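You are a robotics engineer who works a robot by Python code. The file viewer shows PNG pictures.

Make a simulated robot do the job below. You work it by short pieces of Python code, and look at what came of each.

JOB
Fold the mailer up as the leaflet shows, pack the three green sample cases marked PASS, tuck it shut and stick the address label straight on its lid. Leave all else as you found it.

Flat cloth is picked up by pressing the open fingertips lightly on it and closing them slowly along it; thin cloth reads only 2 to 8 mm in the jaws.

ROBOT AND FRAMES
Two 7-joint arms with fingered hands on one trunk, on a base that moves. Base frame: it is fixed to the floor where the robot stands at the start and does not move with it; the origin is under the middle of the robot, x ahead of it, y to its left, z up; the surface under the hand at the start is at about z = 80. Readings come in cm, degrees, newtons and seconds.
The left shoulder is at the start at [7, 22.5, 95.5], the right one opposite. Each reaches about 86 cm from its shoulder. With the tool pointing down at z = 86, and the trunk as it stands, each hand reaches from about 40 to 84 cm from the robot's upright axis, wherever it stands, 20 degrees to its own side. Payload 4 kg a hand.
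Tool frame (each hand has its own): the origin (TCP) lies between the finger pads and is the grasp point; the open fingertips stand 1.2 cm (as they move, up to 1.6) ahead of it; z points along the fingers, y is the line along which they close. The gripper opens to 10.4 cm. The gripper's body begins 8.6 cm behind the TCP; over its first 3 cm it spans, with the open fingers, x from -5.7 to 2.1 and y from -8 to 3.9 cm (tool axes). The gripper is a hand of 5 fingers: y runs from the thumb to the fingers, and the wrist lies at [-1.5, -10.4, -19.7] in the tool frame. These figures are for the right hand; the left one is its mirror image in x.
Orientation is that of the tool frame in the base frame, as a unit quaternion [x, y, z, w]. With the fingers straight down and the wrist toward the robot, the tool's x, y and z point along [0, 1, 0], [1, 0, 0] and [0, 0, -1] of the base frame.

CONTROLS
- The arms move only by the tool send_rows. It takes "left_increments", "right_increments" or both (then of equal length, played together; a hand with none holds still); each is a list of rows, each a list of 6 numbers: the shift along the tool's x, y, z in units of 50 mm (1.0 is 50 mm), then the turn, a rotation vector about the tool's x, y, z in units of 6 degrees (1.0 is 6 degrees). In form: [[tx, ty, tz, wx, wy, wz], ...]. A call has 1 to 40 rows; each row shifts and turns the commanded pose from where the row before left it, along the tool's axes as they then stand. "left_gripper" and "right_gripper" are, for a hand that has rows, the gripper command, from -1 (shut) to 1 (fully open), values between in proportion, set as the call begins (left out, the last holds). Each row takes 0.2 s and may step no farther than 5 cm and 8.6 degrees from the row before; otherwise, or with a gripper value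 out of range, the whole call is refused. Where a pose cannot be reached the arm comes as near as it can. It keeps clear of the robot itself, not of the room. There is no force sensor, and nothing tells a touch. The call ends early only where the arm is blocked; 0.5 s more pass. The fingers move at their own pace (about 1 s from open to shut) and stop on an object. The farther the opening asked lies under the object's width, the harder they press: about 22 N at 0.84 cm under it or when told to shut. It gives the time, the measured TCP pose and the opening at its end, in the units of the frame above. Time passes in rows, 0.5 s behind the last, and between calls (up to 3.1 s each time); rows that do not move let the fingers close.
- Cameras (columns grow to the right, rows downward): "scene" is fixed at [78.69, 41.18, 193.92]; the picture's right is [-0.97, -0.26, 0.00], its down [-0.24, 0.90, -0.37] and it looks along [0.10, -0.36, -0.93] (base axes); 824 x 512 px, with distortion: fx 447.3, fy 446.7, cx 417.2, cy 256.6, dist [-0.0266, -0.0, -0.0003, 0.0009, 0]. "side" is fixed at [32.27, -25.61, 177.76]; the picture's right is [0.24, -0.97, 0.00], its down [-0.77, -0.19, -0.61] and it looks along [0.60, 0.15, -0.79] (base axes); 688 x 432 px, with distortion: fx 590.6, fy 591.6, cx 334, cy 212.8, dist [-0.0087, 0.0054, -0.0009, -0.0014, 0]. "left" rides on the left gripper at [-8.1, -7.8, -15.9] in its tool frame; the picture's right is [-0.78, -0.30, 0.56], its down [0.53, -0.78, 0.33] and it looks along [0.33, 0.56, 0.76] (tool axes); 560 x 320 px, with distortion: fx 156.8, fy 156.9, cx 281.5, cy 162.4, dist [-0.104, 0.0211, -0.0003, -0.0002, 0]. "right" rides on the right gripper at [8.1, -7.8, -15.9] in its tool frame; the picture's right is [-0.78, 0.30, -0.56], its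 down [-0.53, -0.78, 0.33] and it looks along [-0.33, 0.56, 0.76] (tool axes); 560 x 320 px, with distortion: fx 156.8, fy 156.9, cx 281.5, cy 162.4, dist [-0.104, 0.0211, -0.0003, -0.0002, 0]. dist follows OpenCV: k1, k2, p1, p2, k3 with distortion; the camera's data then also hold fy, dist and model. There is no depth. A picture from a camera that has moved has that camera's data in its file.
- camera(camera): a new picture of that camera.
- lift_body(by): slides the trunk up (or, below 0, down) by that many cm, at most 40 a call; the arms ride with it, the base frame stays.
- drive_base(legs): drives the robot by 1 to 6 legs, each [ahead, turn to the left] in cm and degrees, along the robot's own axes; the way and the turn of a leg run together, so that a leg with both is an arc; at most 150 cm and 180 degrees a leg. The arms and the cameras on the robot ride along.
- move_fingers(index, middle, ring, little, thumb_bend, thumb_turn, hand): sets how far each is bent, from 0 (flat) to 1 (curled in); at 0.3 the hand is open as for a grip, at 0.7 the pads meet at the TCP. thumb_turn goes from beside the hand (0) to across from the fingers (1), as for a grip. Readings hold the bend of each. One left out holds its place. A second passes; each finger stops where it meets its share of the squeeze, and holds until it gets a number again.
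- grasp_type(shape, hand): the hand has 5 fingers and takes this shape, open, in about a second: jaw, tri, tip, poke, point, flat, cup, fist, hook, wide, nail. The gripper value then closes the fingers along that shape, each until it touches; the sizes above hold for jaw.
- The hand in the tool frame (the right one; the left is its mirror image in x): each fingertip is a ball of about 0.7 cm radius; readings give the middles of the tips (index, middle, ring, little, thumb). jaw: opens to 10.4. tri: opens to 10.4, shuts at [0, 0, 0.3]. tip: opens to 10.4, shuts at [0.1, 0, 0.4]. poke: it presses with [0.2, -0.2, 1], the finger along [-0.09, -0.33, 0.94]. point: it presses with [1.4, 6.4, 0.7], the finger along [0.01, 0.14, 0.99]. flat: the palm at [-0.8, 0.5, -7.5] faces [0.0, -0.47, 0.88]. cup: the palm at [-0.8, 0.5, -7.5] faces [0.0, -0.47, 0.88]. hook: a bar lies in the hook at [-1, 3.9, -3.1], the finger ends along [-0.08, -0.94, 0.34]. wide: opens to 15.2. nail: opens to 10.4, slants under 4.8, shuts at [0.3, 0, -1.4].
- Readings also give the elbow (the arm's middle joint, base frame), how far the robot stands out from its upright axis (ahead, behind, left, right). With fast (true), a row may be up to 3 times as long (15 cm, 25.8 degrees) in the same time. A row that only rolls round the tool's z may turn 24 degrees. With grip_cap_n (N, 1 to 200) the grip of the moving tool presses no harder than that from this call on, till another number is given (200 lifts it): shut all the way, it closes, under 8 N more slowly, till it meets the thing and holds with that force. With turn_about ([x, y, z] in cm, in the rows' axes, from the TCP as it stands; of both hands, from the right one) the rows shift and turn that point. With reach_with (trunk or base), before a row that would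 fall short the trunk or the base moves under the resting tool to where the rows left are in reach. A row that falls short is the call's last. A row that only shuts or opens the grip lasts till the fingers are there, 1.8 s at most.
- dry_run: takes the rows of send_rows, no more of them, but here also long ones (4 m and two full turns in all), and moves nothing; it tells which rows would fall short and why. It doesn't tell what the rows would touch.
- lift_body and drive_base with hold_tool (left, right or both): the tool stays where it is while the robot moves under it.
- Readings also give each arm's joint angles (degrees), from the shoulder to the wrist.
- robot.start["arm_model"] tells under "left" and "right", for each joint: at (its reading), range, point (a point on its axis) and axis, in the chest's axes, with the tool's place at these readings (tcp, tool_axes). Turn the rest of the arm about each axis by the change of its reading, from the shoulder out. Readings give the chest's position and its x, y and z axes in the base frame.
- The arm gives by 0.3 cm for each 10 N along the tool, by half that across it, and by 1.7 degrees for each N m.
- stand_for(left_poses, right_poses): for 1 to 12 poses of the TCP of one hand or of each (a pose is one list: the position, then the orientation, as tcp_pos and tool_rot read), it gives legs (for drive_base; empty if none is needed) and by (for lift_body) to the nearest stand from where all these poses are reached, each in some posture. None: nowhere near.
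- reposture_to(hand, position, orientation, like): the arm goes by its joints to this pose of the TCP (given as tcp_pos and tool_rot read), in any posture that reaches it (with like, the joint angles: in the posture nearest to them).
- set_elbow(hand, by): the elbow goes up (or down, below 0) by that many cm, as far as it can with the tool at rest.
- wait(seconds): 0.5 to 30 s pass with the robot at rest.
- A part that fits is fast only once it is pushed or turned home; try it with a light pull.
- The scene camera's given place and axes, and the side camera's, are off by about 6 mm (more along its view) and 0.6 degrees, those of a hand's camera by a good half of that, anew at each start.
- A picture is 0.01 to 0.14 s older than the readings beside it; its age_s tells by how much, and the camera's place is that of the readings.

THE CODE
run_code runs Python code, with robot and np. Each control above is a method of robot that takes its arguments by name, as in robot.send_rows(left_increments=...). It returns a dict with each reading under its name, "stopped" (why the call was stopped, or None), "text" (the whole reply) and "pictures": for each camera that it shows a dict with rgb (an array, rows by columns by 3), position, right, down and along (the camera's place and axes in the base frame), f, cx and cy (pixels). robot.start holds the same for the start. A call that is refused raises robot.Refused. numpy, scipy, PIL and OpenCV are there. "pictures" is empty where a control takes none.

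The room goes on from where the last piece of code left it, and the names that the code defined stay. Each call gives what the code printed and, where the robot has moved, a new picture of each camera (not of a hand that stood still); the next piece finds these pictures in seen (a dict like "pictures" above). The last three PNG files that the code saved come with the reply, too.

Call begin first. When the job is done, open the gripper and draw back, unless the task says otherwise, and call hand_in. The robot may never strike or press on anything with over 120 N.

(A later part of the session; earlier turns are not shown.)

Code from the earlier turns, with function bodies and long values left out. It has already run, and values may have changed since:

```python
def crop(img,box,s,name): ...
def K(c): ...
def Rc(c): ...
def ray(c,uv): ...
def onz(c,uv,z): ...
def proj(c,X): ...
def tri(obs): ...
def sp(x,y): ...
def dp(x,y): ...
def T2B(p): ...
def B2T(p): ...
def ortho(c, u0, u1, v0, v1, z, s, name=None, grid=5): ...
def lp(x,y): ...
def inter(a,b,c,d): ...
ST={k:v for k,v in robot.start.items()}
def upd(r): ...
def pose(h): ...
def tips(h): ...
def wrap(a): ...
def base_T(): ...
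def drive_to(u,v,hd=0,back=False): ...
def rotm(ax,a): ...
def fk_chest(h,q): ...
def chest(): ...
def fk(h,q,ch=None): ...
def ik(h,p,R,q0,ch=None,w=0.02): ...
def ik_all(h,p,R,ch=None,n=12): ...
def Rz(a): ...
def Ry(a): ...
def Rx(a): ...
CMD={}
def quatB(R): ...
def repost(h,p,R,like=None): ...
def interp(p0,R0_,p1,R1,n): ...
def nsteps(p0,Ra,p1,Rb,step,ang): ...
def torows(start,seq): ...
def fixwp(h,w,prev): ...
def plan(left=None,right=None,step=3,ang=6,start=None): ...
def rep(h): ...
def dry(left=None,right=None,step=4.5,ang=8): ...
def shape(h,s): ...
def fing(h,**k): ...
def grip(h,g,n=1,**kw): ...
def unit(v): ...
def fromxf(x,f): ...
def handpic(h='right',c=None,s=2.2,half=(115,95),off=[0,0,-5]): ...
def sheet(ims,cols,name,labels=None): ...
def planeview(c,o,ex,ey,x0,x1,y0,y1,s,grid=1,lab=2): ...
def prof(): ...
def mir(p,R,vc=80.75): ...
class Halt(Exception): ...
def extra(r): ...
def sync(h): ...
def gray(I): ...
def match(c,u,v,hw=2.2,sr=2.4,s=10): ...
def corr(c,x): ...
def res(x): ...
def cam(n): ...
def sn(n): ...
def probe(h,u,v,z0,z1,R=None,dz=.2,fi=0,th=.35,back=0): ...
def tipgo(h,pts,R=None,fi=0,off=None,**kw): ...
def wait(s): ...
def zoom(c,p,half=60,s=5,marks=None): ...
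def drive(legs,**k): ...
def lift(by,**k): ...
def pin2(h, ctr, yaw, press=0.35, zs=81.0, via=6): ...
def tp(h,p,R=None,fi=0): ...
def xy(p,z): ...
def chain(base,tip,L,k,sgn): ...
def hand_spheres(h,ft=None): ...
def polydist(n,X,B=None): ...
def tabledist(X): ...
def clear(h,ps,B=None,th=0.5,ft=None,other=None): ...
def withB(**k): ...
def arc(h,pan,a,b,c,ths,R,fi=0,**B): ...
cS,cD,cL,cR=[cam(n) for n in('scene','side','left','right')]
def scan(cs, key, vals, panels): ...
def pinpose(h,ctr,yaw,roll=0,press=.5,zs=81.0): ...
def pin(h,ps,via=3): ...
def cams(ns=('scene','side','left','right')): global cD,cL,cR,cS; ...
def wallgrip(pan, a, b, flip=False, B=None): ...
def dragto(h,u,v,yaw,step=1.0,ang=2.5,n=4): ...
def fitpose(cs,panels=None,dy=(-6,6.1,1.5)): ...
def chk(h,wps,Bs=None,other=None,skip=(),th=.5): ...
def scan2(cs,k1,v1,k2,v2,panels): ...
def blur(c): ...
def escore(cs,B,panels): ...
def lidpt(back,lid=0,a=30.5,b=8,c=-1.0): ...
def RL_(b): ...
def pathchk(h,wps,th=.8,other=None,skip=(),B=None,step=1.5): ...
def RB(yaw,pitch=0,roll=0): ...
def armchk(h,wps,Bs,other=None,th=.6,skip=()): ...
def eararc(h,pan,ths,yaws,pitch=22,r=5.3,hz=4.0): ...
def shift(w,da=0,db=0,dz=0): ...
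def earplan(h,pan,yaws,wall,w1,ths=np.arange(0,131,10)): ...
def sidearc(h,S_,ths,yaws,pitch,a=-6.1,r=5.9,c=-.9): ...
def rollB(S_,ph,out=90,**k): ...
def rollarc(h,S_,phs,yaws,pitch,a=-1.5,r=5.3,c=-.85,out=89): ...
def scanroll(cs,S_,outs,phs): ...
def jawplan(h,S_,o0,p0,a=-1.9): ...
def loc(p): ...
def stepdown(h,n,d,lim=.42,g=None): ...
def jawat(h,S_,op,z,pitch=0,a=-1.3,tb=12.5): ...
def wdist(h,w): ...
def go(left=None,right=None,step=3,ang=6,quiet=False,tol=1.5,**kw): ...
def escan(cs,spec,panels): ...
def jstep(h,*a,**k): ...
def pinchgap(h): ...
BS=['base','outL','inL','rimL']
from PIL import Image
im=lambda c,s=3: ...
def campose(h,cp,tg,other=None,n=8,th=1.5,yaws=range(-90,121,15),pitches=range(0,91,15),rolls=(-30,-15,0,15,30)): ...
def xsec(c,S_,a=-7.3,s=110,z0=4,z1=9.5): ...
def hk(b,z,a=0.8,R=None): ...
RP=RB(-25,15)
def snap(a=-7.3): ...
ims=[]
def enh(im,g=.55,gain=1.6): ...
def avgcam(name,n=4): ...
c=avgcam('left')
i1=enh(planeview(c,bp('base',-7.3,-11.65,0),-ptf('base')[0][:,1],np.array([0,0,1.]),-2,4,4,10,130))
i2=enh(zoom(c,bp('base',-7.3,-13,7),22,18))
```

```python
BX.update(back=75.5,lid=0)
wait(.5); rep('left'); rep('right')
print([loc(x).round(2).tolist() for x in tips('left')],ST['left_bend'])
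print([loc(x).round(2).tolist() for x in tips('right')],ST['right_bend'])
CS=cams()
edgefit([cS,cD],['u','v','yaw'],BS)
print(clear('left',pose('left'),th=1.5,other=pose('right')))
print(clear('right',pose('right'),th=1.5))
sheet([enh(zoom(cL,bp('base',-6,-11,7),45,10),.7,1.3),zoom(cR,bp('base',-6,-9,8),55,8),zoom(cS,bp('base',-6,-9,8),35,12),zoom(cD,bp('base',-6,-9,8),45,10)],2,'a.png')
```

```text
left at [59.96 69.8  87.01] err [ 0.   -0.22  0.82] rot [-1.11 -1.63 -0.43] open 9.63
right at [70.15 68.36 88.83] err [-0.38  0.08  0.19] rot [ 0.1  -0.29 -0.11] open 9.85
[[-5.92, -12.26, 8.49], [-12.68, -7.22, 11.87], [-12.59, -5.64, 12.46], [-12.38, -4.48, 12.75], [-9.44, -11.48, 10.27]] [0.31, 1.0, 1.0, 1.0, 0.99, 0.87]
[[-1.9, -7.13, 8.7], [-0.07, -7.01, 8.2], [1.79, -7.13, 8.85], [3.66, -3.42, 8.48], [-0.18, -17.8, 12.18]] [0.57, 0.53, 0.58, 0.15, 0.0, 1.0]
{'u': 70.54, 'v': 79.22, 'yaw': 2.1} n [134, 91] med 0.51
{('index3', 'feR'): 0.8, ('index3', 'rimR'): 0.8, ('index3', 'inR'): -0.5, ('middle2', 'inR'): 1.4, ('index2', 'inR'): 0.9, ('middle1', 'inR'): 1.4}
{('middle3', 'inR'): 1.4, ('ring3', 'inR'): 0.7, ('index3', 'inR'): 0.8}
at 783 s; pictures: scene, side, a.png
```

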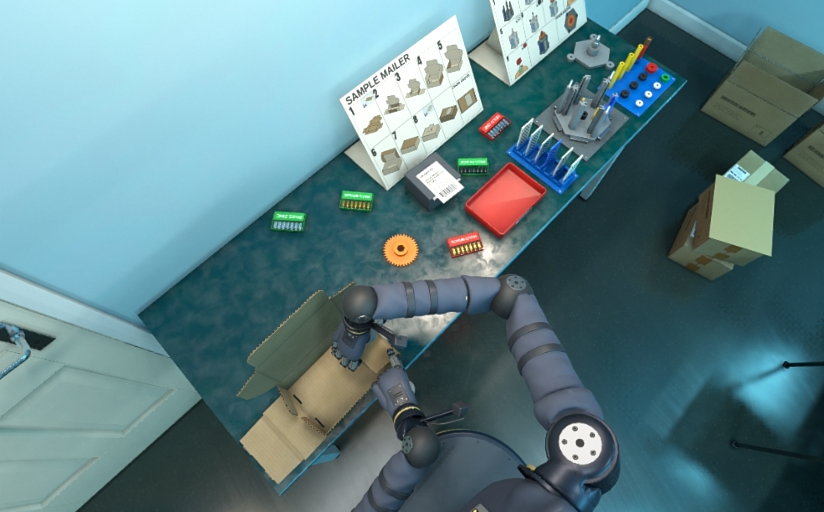

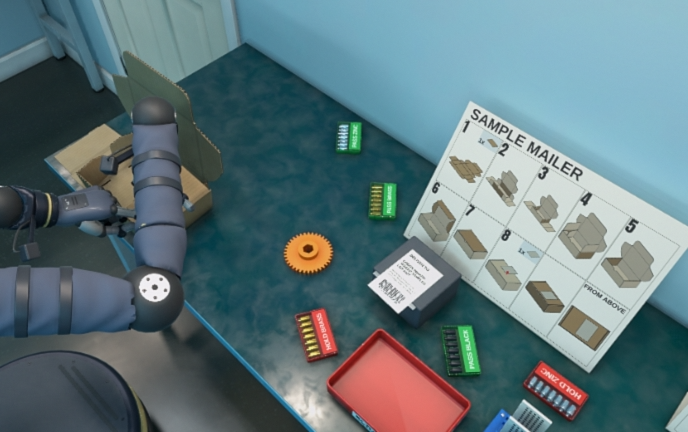

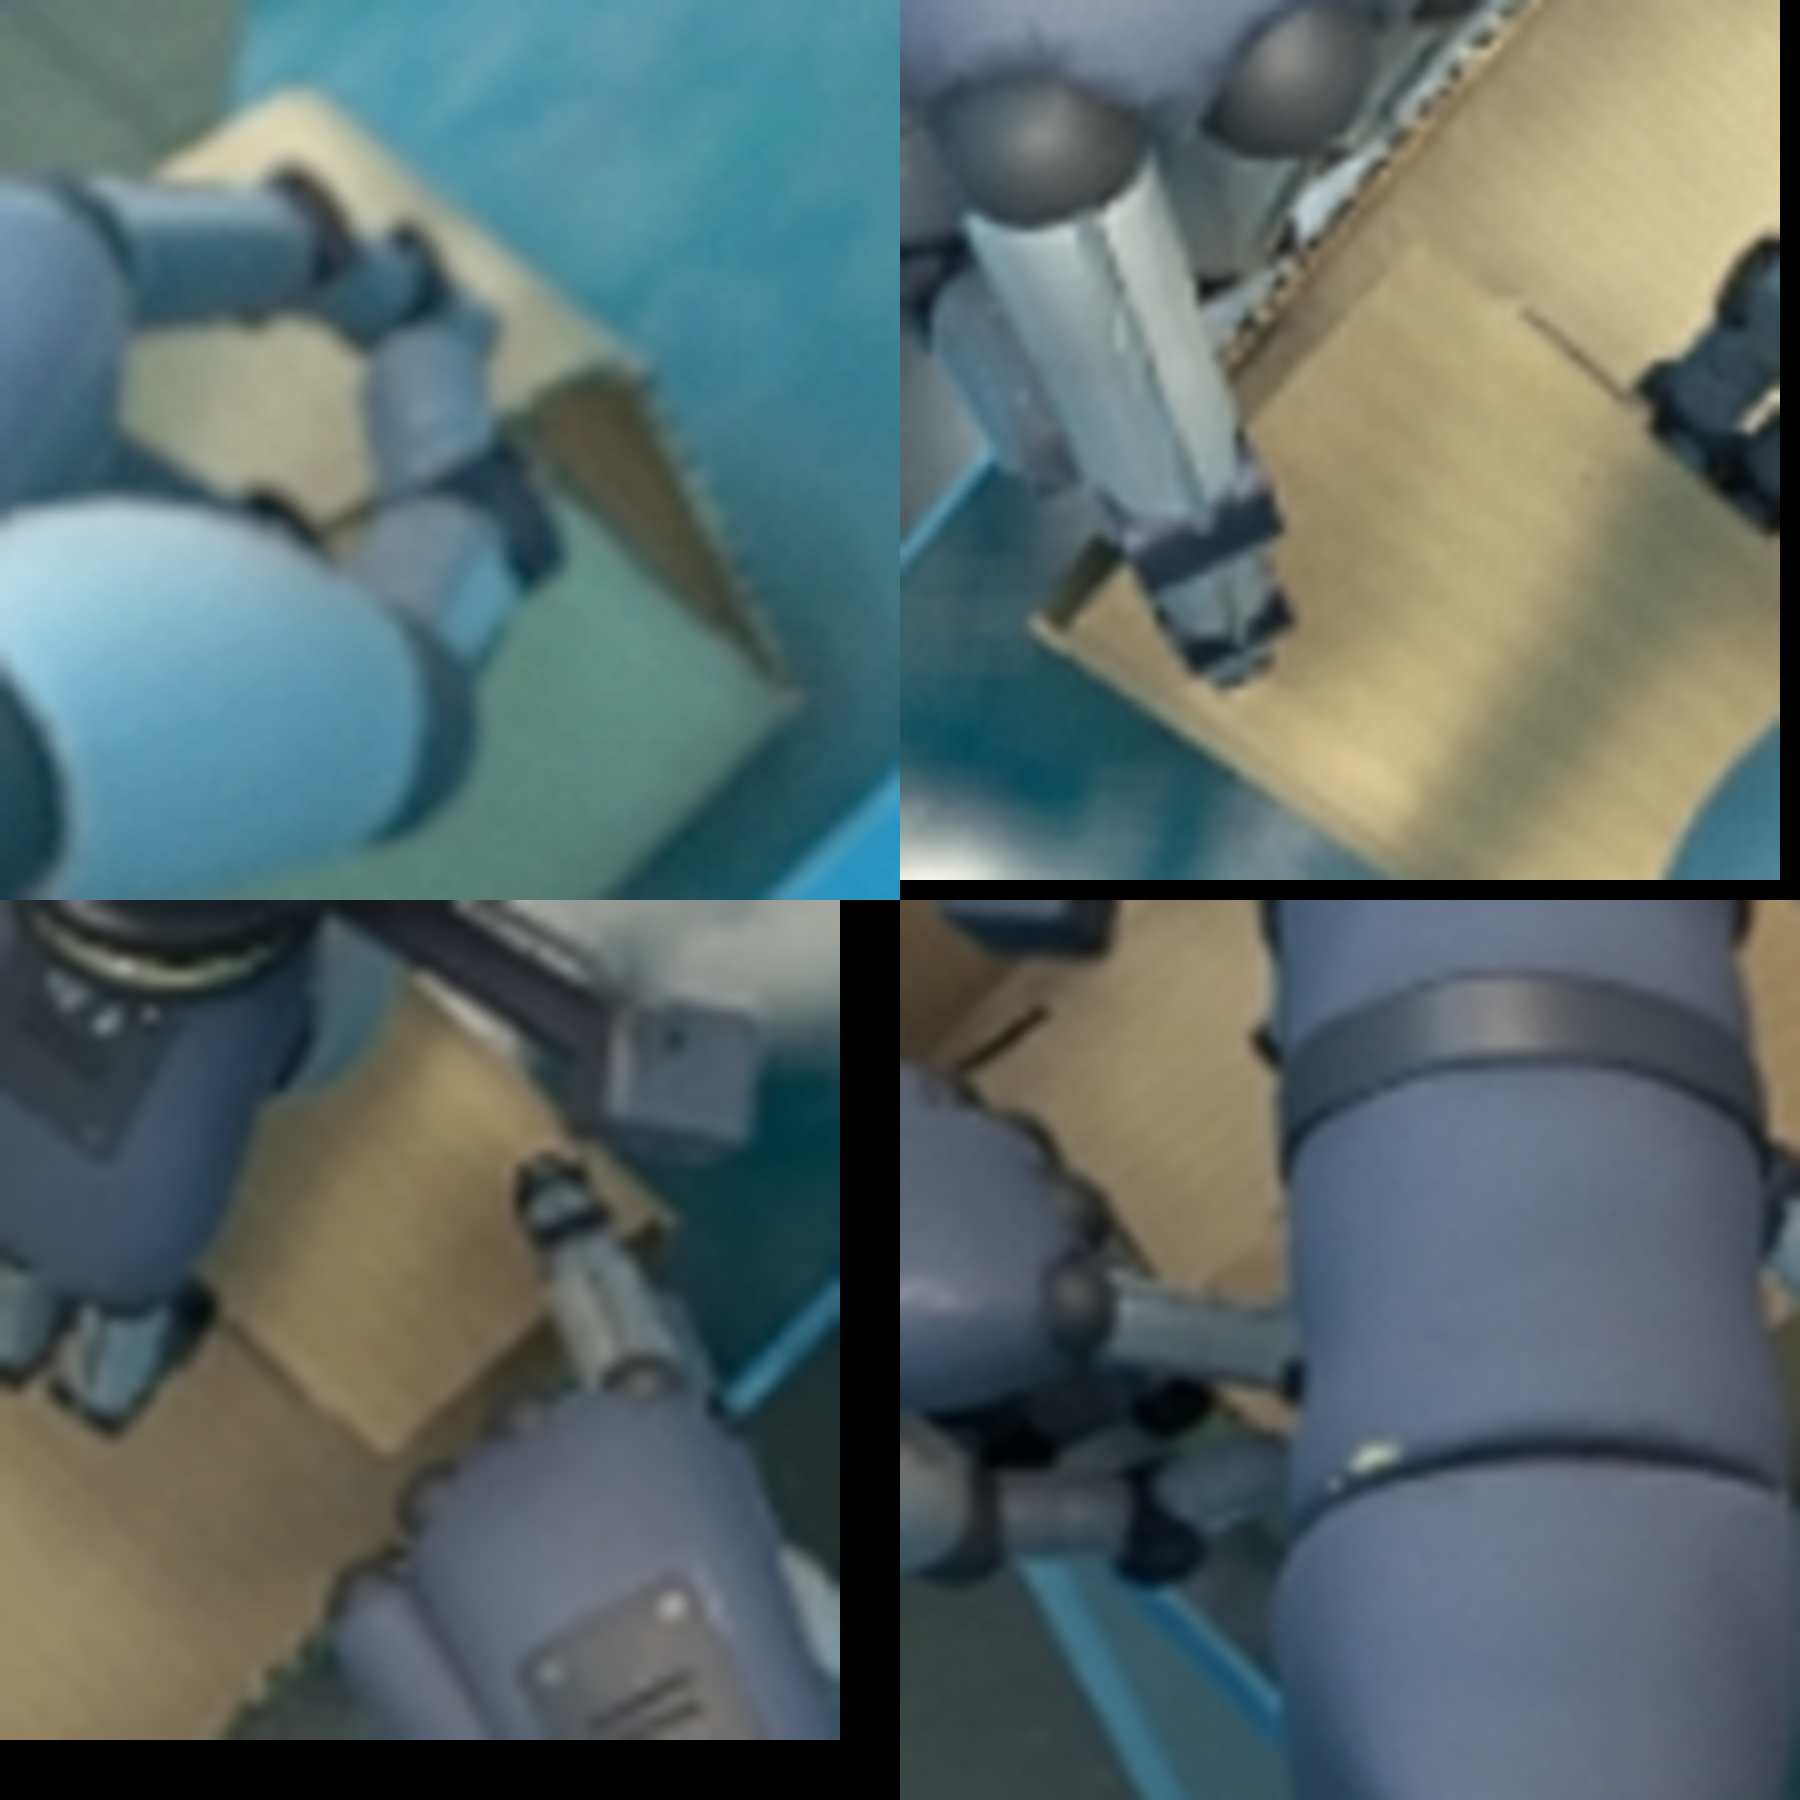

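```python
def snap2():
    c=avgcam('left',2); return enh(planeview(c,bp('base',-7.3,-11.65,0),-ptf('base')[0][:,1],np.array([0,0,1.]),-3,3.5,4.5,11,95))
ims=[snap2()]
for i in range(2):
    go(left=[shift(CMD['left'],0.15,.4,.3)],right=[shift(CMD['right'],0,.1,.8)],step=.25)
    print(loc(tips('left')[0]),loc(tips('right')[0]))
    ims.append(snap2())
sheet(ims,3,'a.png')
```

```text
left at [60.2  70.35 87.33] err [ 0.11 -0.08  0.84] rot [-1.21 -1.41 -0.56] open 9.63
right at [70.32 68.59 89.59] err [-0.21  0.21  0.15] rot [ 0.07 -0.2  -0.24] open 9.84
[ -5.71 -11.8    8.63] [-1.78 -6.86  9.46]
left at [60.25 70.63 87.4 ] err [ 0.02 -0.21  0.61] rot [-0.92 -1.21 -0.42] open 9.63
right at [70.19 68.59 90.26] err [-0.34  0.11  0.02] rot [ 0.07 -0.22 -0.35] open 9.84
[ -5.55 -11.43   8.83] [-1.9  -6.85 10.13]
at 786 s; pictures: scene, right, left, side, a.png
```

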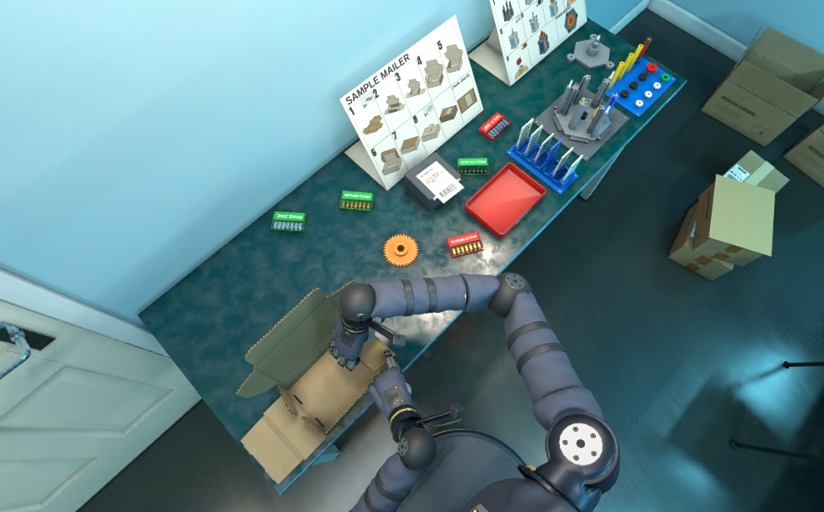

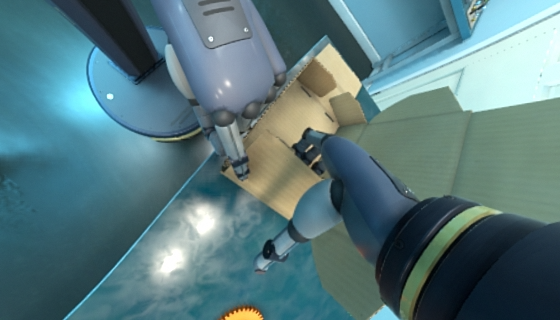

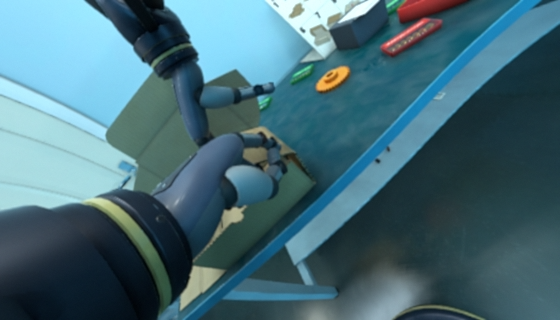

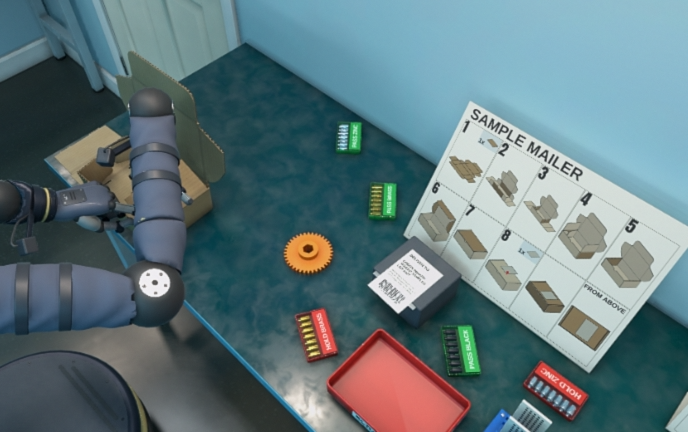

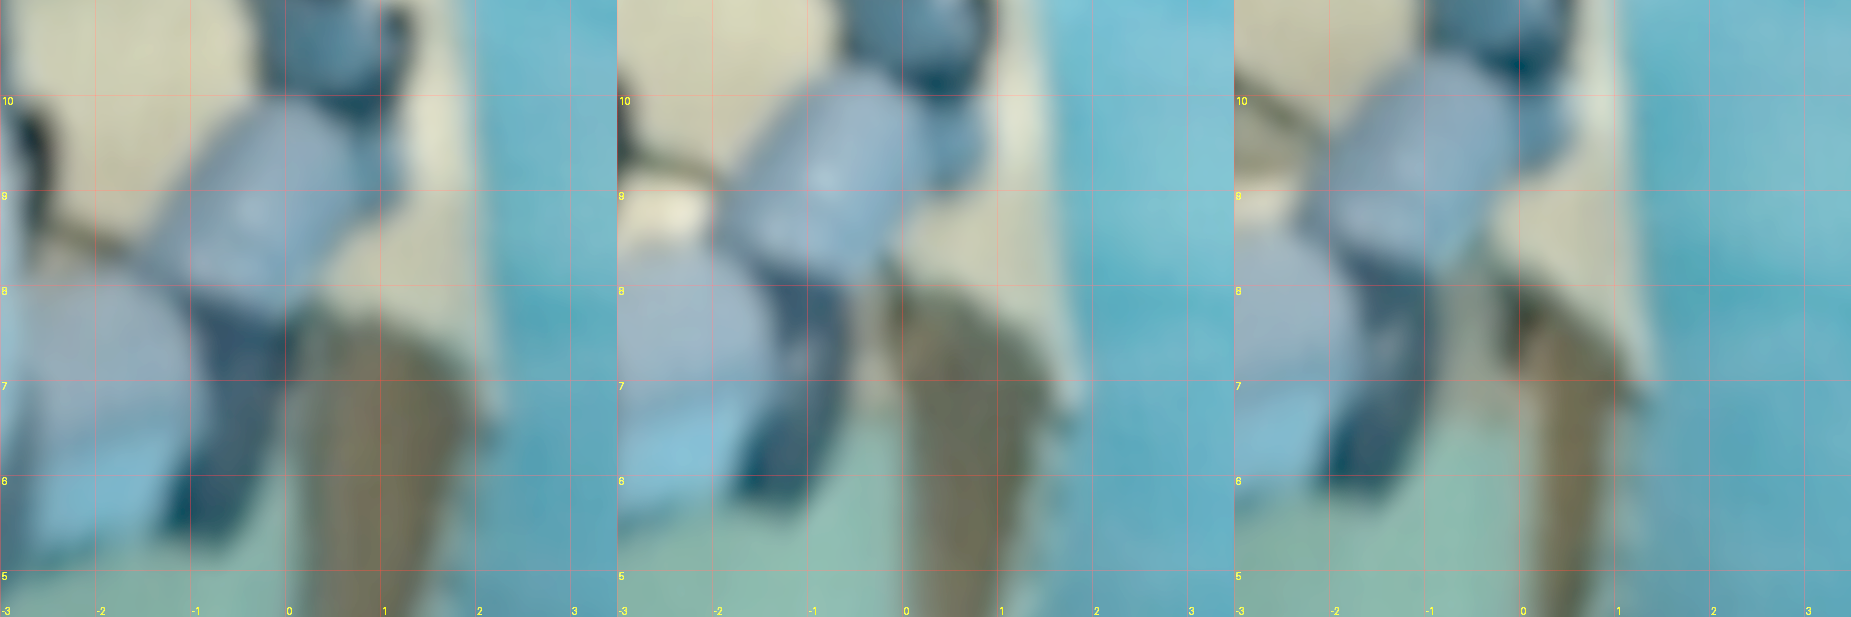

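```python
go(right=[shift(CMD['right'],0,.6,-2.0)],step=.5)
go(left=[shift(CMD['left'],-.3,0,1.8)],right=[shift(CMD['right'],0,.3,-2.2)],step=.6)
go(left=[shift(CMD['left'],-5,0,.5)],step=1.5)
go(right=[shift(CMD['right'],0,4.2,0)],step=1)
CS=cams()
edgefit([cS,cD],['u','v','yaw'],BS)
sheet([snap2(),zoom(cR,bp('base',-2,-9,8),60,6),view(cS,over=False,size=700)],3,'a.png')
```

```text
right at [70.19 69.19 88.47] err [-0.32  0.11  0.23] rot [ 0.18 -0.19 -0.36] open 9.73
left at [59.84 70.9  88.73] err [-0.09  0.08  0.14] rot [-0.24 -0.3  -0.05] open 0.03
right at [70.32 69.57 86.22] err [-0.17  0.19  0.18] rot [ 0.18 -0.19 -0.36] open 9.7
left at [54.88 70.85 89.3 ] err [-0.06  0.21  0.21] rot [-0.24 -0.3  -0.05] open 0.03
right at [70.01 73.78 86.16] err [-0.33  0.2   0.12] rot [ 0.15 -0.08 -0.38] open 9.7
{'u': 70.31, 'v': 79.08, 'yaw': 1.63} n [93, 80] med 0.27
at 791 s; pictures: scene, right, left, side
```

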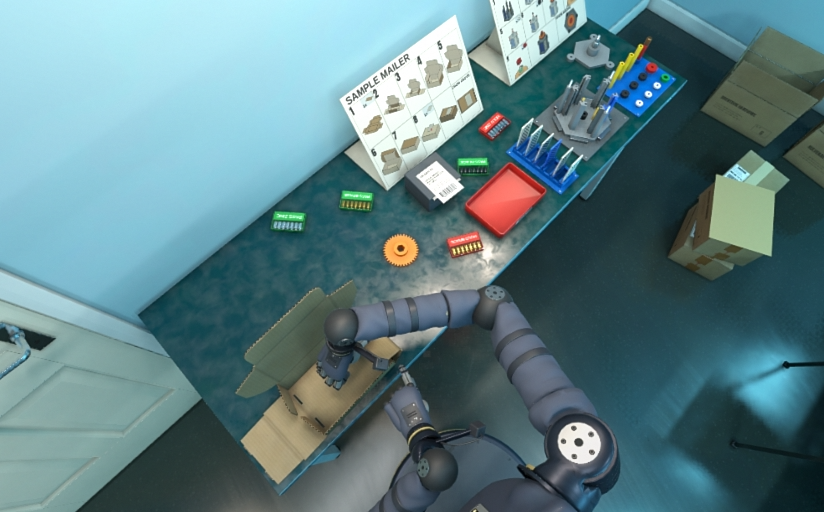

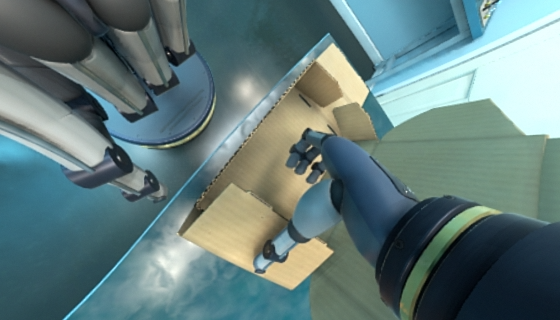

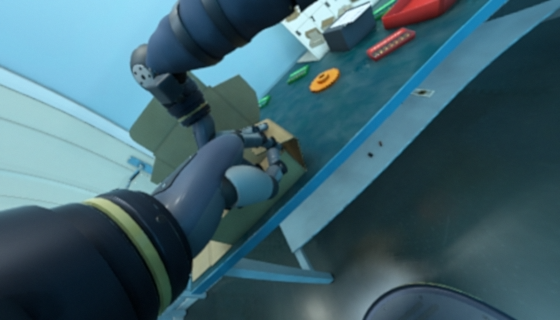

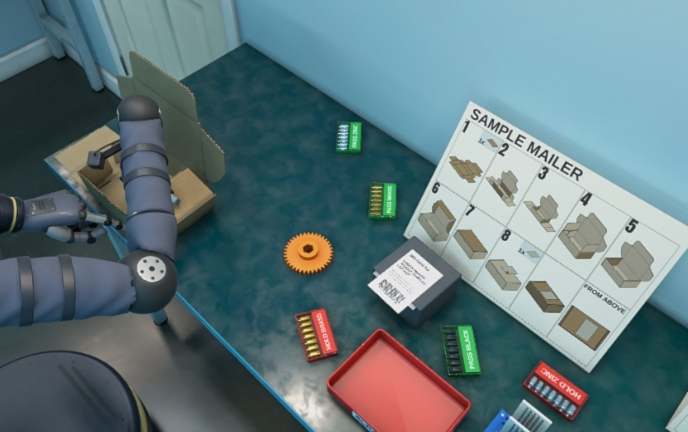

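```python
BX.update(outR=70,rimR=55,inR=50)
w=[shift(CMD['right'],0,0.5,7),(CMD['right'][0]+[-1,2,11],RB(90,0))]
pathchk('right',w,th=1.0,other=pose('left'))
go(right=w)
shape('right','jaw'); grip('right',4.3/5.2-1,4)
CS=cams()
edgefit([cS,cD],['u','v','yaw'],BS)
edgefit([cS,cD,cR],['outR','inR'],['inR','outR'])
edgefit([cS,cD],['back'],['lid','tuck','dustL','dustR'])
edgefit([cS,cD,cL],['front','feL','beL'],['front','feL','beL'])
sheet([view(cS),view(cD),view(cR,ctr=bp('base',0,0,6),half=110),view(cL,ctr=bp('base',0,0,6),half=110)],2,'a.png')
```

```text
right 10 {}
right at [69.04 75.76 97.16] err [-0.3   0.18  0.12] rot [ 0.36 -0.02 -0.01] open 9.7
{'u': 70.31, 'v': 78.55, 'yaw': 1.59} n [111, 62] med 0.46
{'outR': 69.99, 'inR': 27.47} n [21, 21, 46] med 0.61
{'back': 71.19} n [49, 7] med 0.29
{'front': 86.39, 'feL': 80.6, 'beL': 74.24} n [77, 48, 20] med 0.49
at 796 s; pictures: scene, right, side, a.png
```

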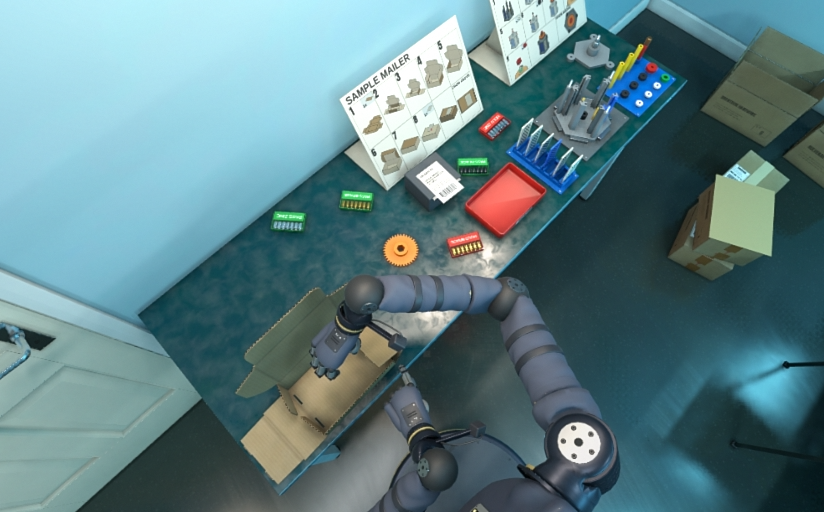

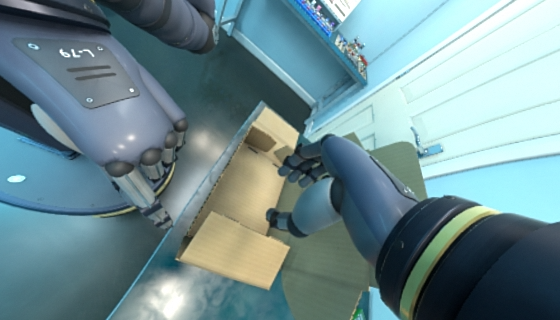

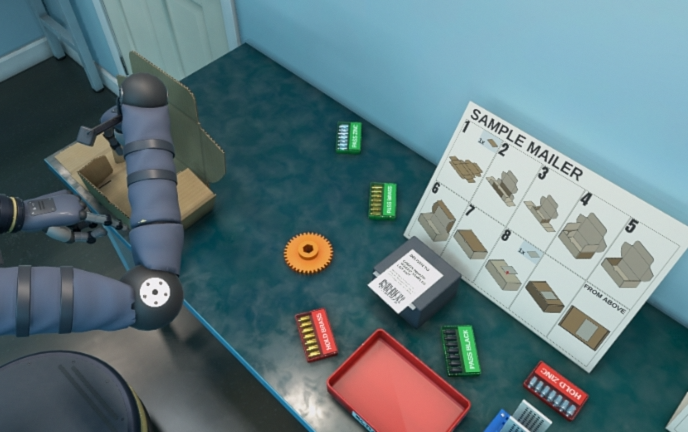

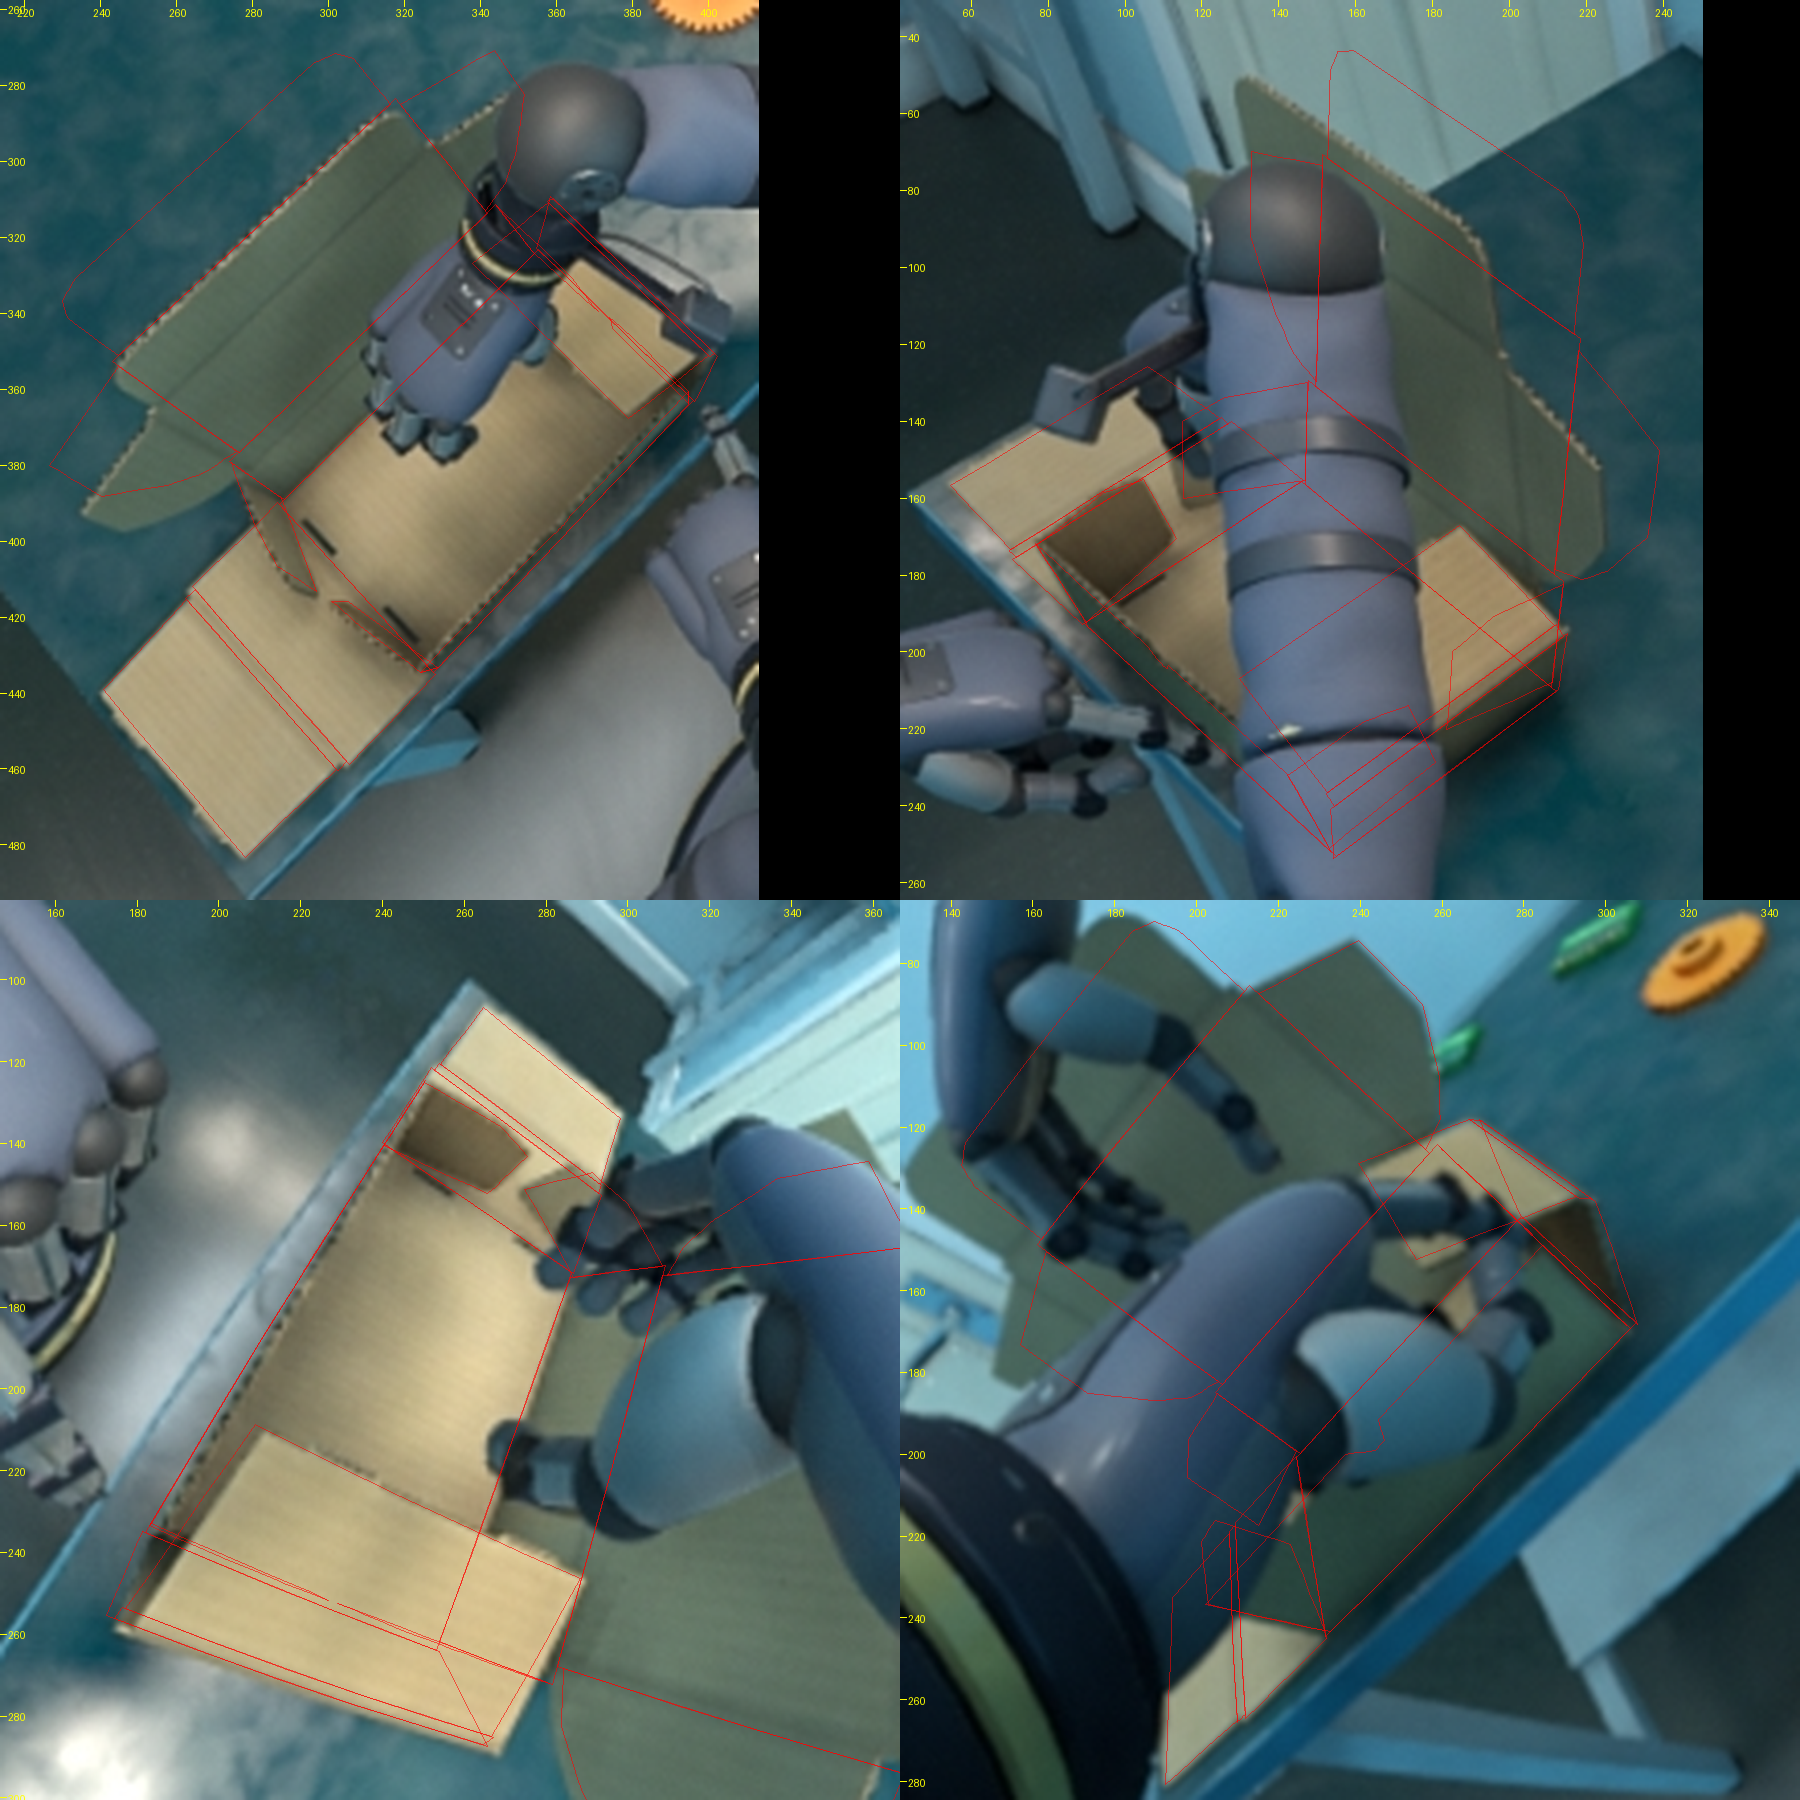

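```python
BX.update(v=79.1,back=80,lid=0,front=85,outR=68)
edgefit([cS,cD],['u','v','yaw'],BS,rng=(2,2,1.5,1.5,1.5,1.5))
edgefit([cS,cD],['back'],['tuck','dustL','dustR'],rng=(4,3,2,2,2,2))
edgefit([cS,cD,cR],['outR','inR'],['inR'])
edgefit([cS,cD,cL],['front','feL','beL'],['front','feL','beL'])
c=avgcam('left',3)
sheet([view(cS,size=700),view(cD,size=700),enh(planeview(c,bp('base',-7.3,-11.65,0),-ptf('base')[0][:,1],np.array([0,0,1.]),-2,4.5,4,10,95))],3,'a.png')
```

```text
{'u': 70.29, 'v': 79.15, 'yaw': 1.57} n [90, 55] med 0.28
{'back': 80.8} n [5, 8] med 0.18
{'outR': 66.7, 'inR': 27.42} n [24, 22, 19] med 0.53
{'front': 87.7, 'feL': 84.85, 'beL': 76.21} n [78, 64, 16] med 0.54
at 796 s; pictures: a.png
```

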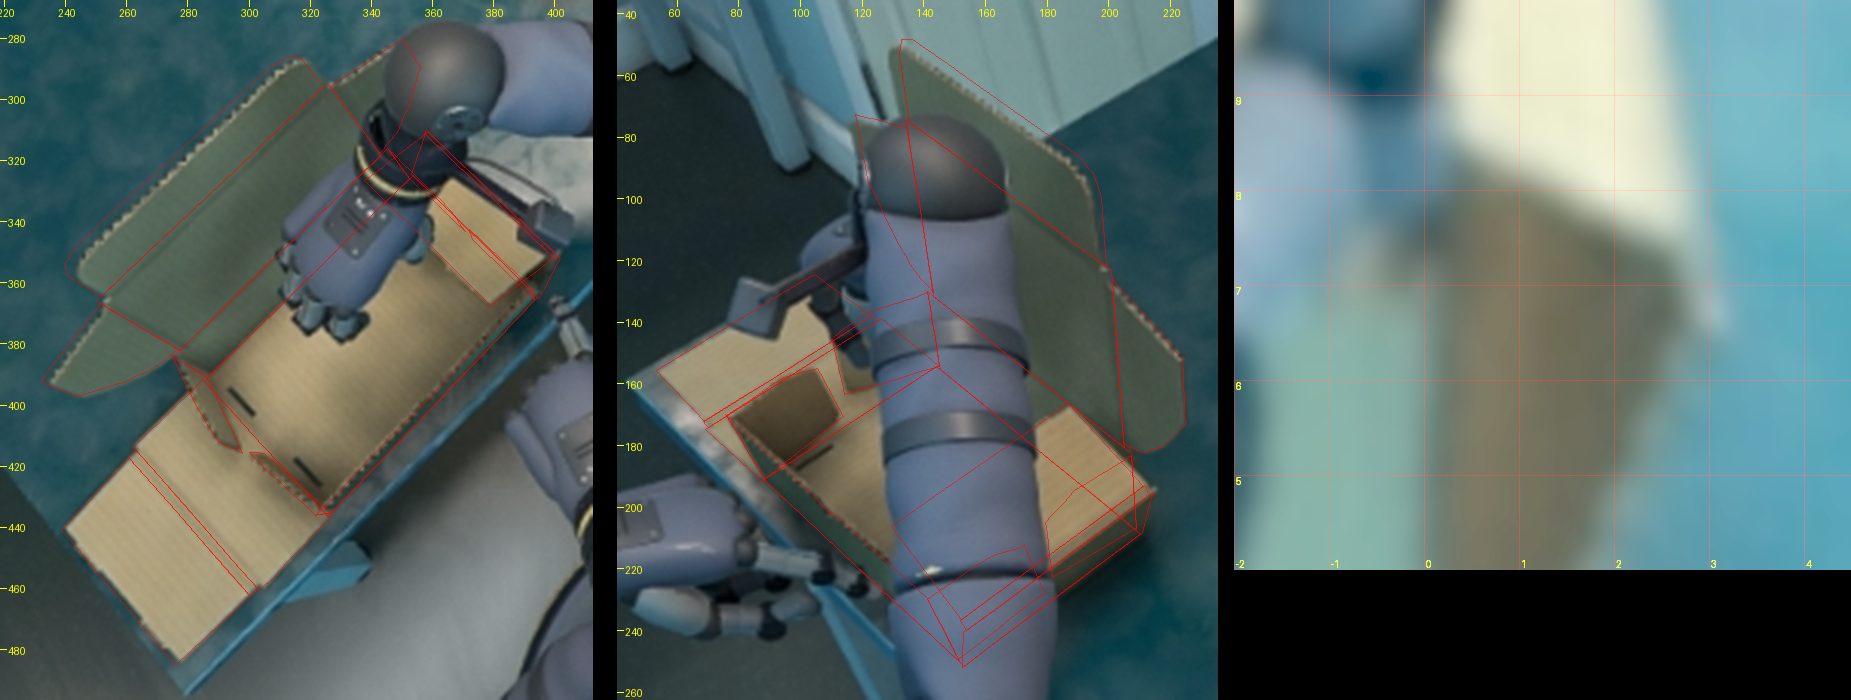

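```python
BX.update(back=81.5,lid=1,rimR=48,inR=41,outR=67,front=86.5,feR=80,beR=76)
print(ST['right_fingertips'])
R=RB(90,0)
wr=[(bp('base',-.5,2.5,12),R),(bp('base',-.5,2.5,2.5),R),(bp('base',-.5,2.5,0.75),R)]
pathchk('right',wr,th=1.2,other=pose('left'))
RF=RB(-45,20)
def fpt(ang,b=-2.5,h=5.8): return bp('front',-7.4-h,b,-.8,withB(front=ang))
print(loc(fpt(86)),loc(fpt(91)))
wl=[tp('left',bp('base',-12.5,-6,7.5),RB(-35,18)),tp('left',fpt(72),RF),tp('left',fpt(91),RF)]
print([round(wdist('left',x)) for x in wl])
pathchk('left',wl,th=1.5,other=wr[-1]); _=dry(left=wl)
```

```text
[[0.6, 2.76, 0.34], [-1.07, 2.94, 0.38], [-2.76, 2.94, -0.01], [-4.2, 3.12, -1.18], [0.08, -2.88, 0.26]]
right 15 {('cam', 'hand'): (0.7, 14), ('thumb3', 'base'): (-0.4, 14), ('middle3', 'base'): (-0.4, 14), ('ring3', 'base'): (-0.0, 14), ('index3', 'base'): (-0.4, 14), ('thumb3', 'table'): (-0.0, 14), ('middle3', 'table'): (-0.1, 14), ('ring3', 'table'): (0.3, 14), ('index3', 'table'): (-0.0, 14), ('middle2', 'base'): (0.9, 14), ('little3', 'base'): (1.1, 14)}
[-8.6  -2.5   5.73] [-8.1  -2.5   5.81]
[28, 30, 31]
left 11 {('ring1', 'hand'): (1.1, 0), ('middle1', 'hand'): (1.1, 0), ('index3', 'front'): (-0.5, 10), ('index2', 'front'): (0.2, 10), ('ring2', 'front'): (0.4, 10), ('ring1', 'front'): (0.4, 10), ('little2', 'front'): (1.2, 10), ('little1', 'front'): (1.2, 10), ('middle2', 'front'): (0.8, 10), ('middle1', 'front'): (0.8, 10)}
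every row is in reach
left fingertips at the last pose, as now bent (base frame): [[92.1, 35.1, 86.3], [92.0, 43.8, 89.2], [93.3, 44.7, 89.7], [94.4, 45.2, 90.1], [90.6, 38.6, 87.7]]
at 796 s; pictures: scene, side
```

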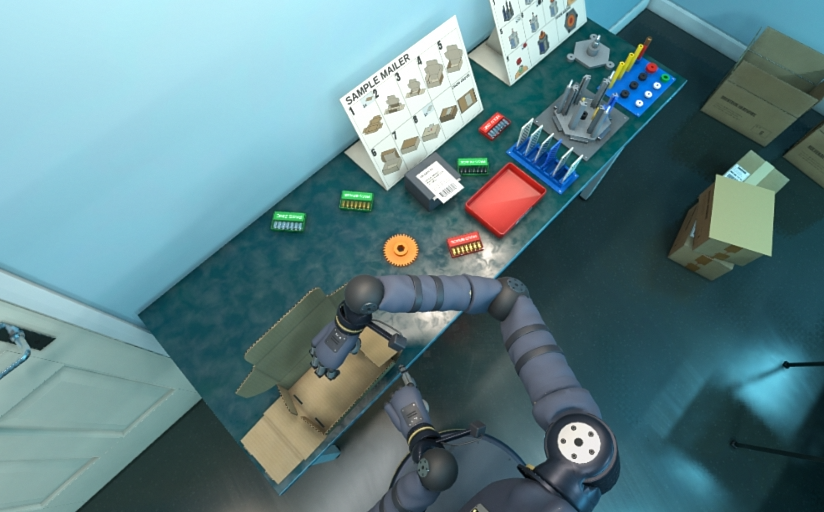

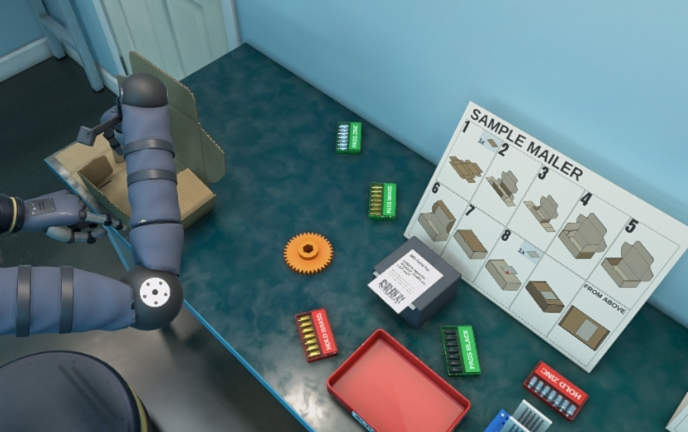

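```python
RF=RB(-35,17)
wl=[tp('left',bp('base',-12.5,-6,7.0),RF),tp('left',fpt(72),RF),tp('left',fpt(91.5),RF)]
print([round(wdist('left',x)) for x in wl], clear('left',wl[-1],withB(front=91),th=1.5,other=wr[-1]))
go(left=wl[:2])
go(right=wr[:2]); go(right=wr[2:],step=.4)
go(left=wl[2:],step=.3); print(loc(tips('left')[0]))
cL1=cam('left'); cR1=cam('right')
go(left=[wl[1]],step=2)
CS=cams()
B0=dict(BX)
edgefit([cR1],['front'],['front','feL']); print('pushed'); BX.update(B0)
edgefit([cR],['front'],['front','feL']); print('released')
edgefit([cS],['front'],['front','feL']); 
sheet([view(cR1,ctr=bp('base',-5,0,6),half=110,over=False),view(cR,ctr=bp('base',-5,0,6),half=110)],2,'a.png')
```

```text
[28, 29, 30] {('index3', 'front'): -0.1, ('index2', 'front'): 0.8}
left at [56.26 80.96 84.05] err [0.04 0.2  0.24] rot [ 0.08 -0.09 -0.02] open 0.03
right at [69.33 81.7  82.98] err [-0.4   0.06  0.18] rot [ 0.03 -0.11  0.06] open 4.38
right at [69.48 81.86 81.45] err [-0.25  0.22  0.4 ] rot [ 0.17 -0.19  0.06] open 4.34
left at [58.06 80.82 84.49] err [-0.06  0.01  0.13] rot [ 0.02 -0.2  -0.24] open 9.59
[-8.15 -2.51  5.98]
left at [56.32 80.81 84.07] err [0.11 0.05 0.26] rot [ 0.08 -0.09 -0.02] open 9.59
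{'front': 91.36} n [49] med 0.61
pushed
{'front': 87.51} n [45] med 0.51
released
{'front': 87.47} n [48] med 0.3
at 803 s; pictures: scene, right, left, side, a.png
```

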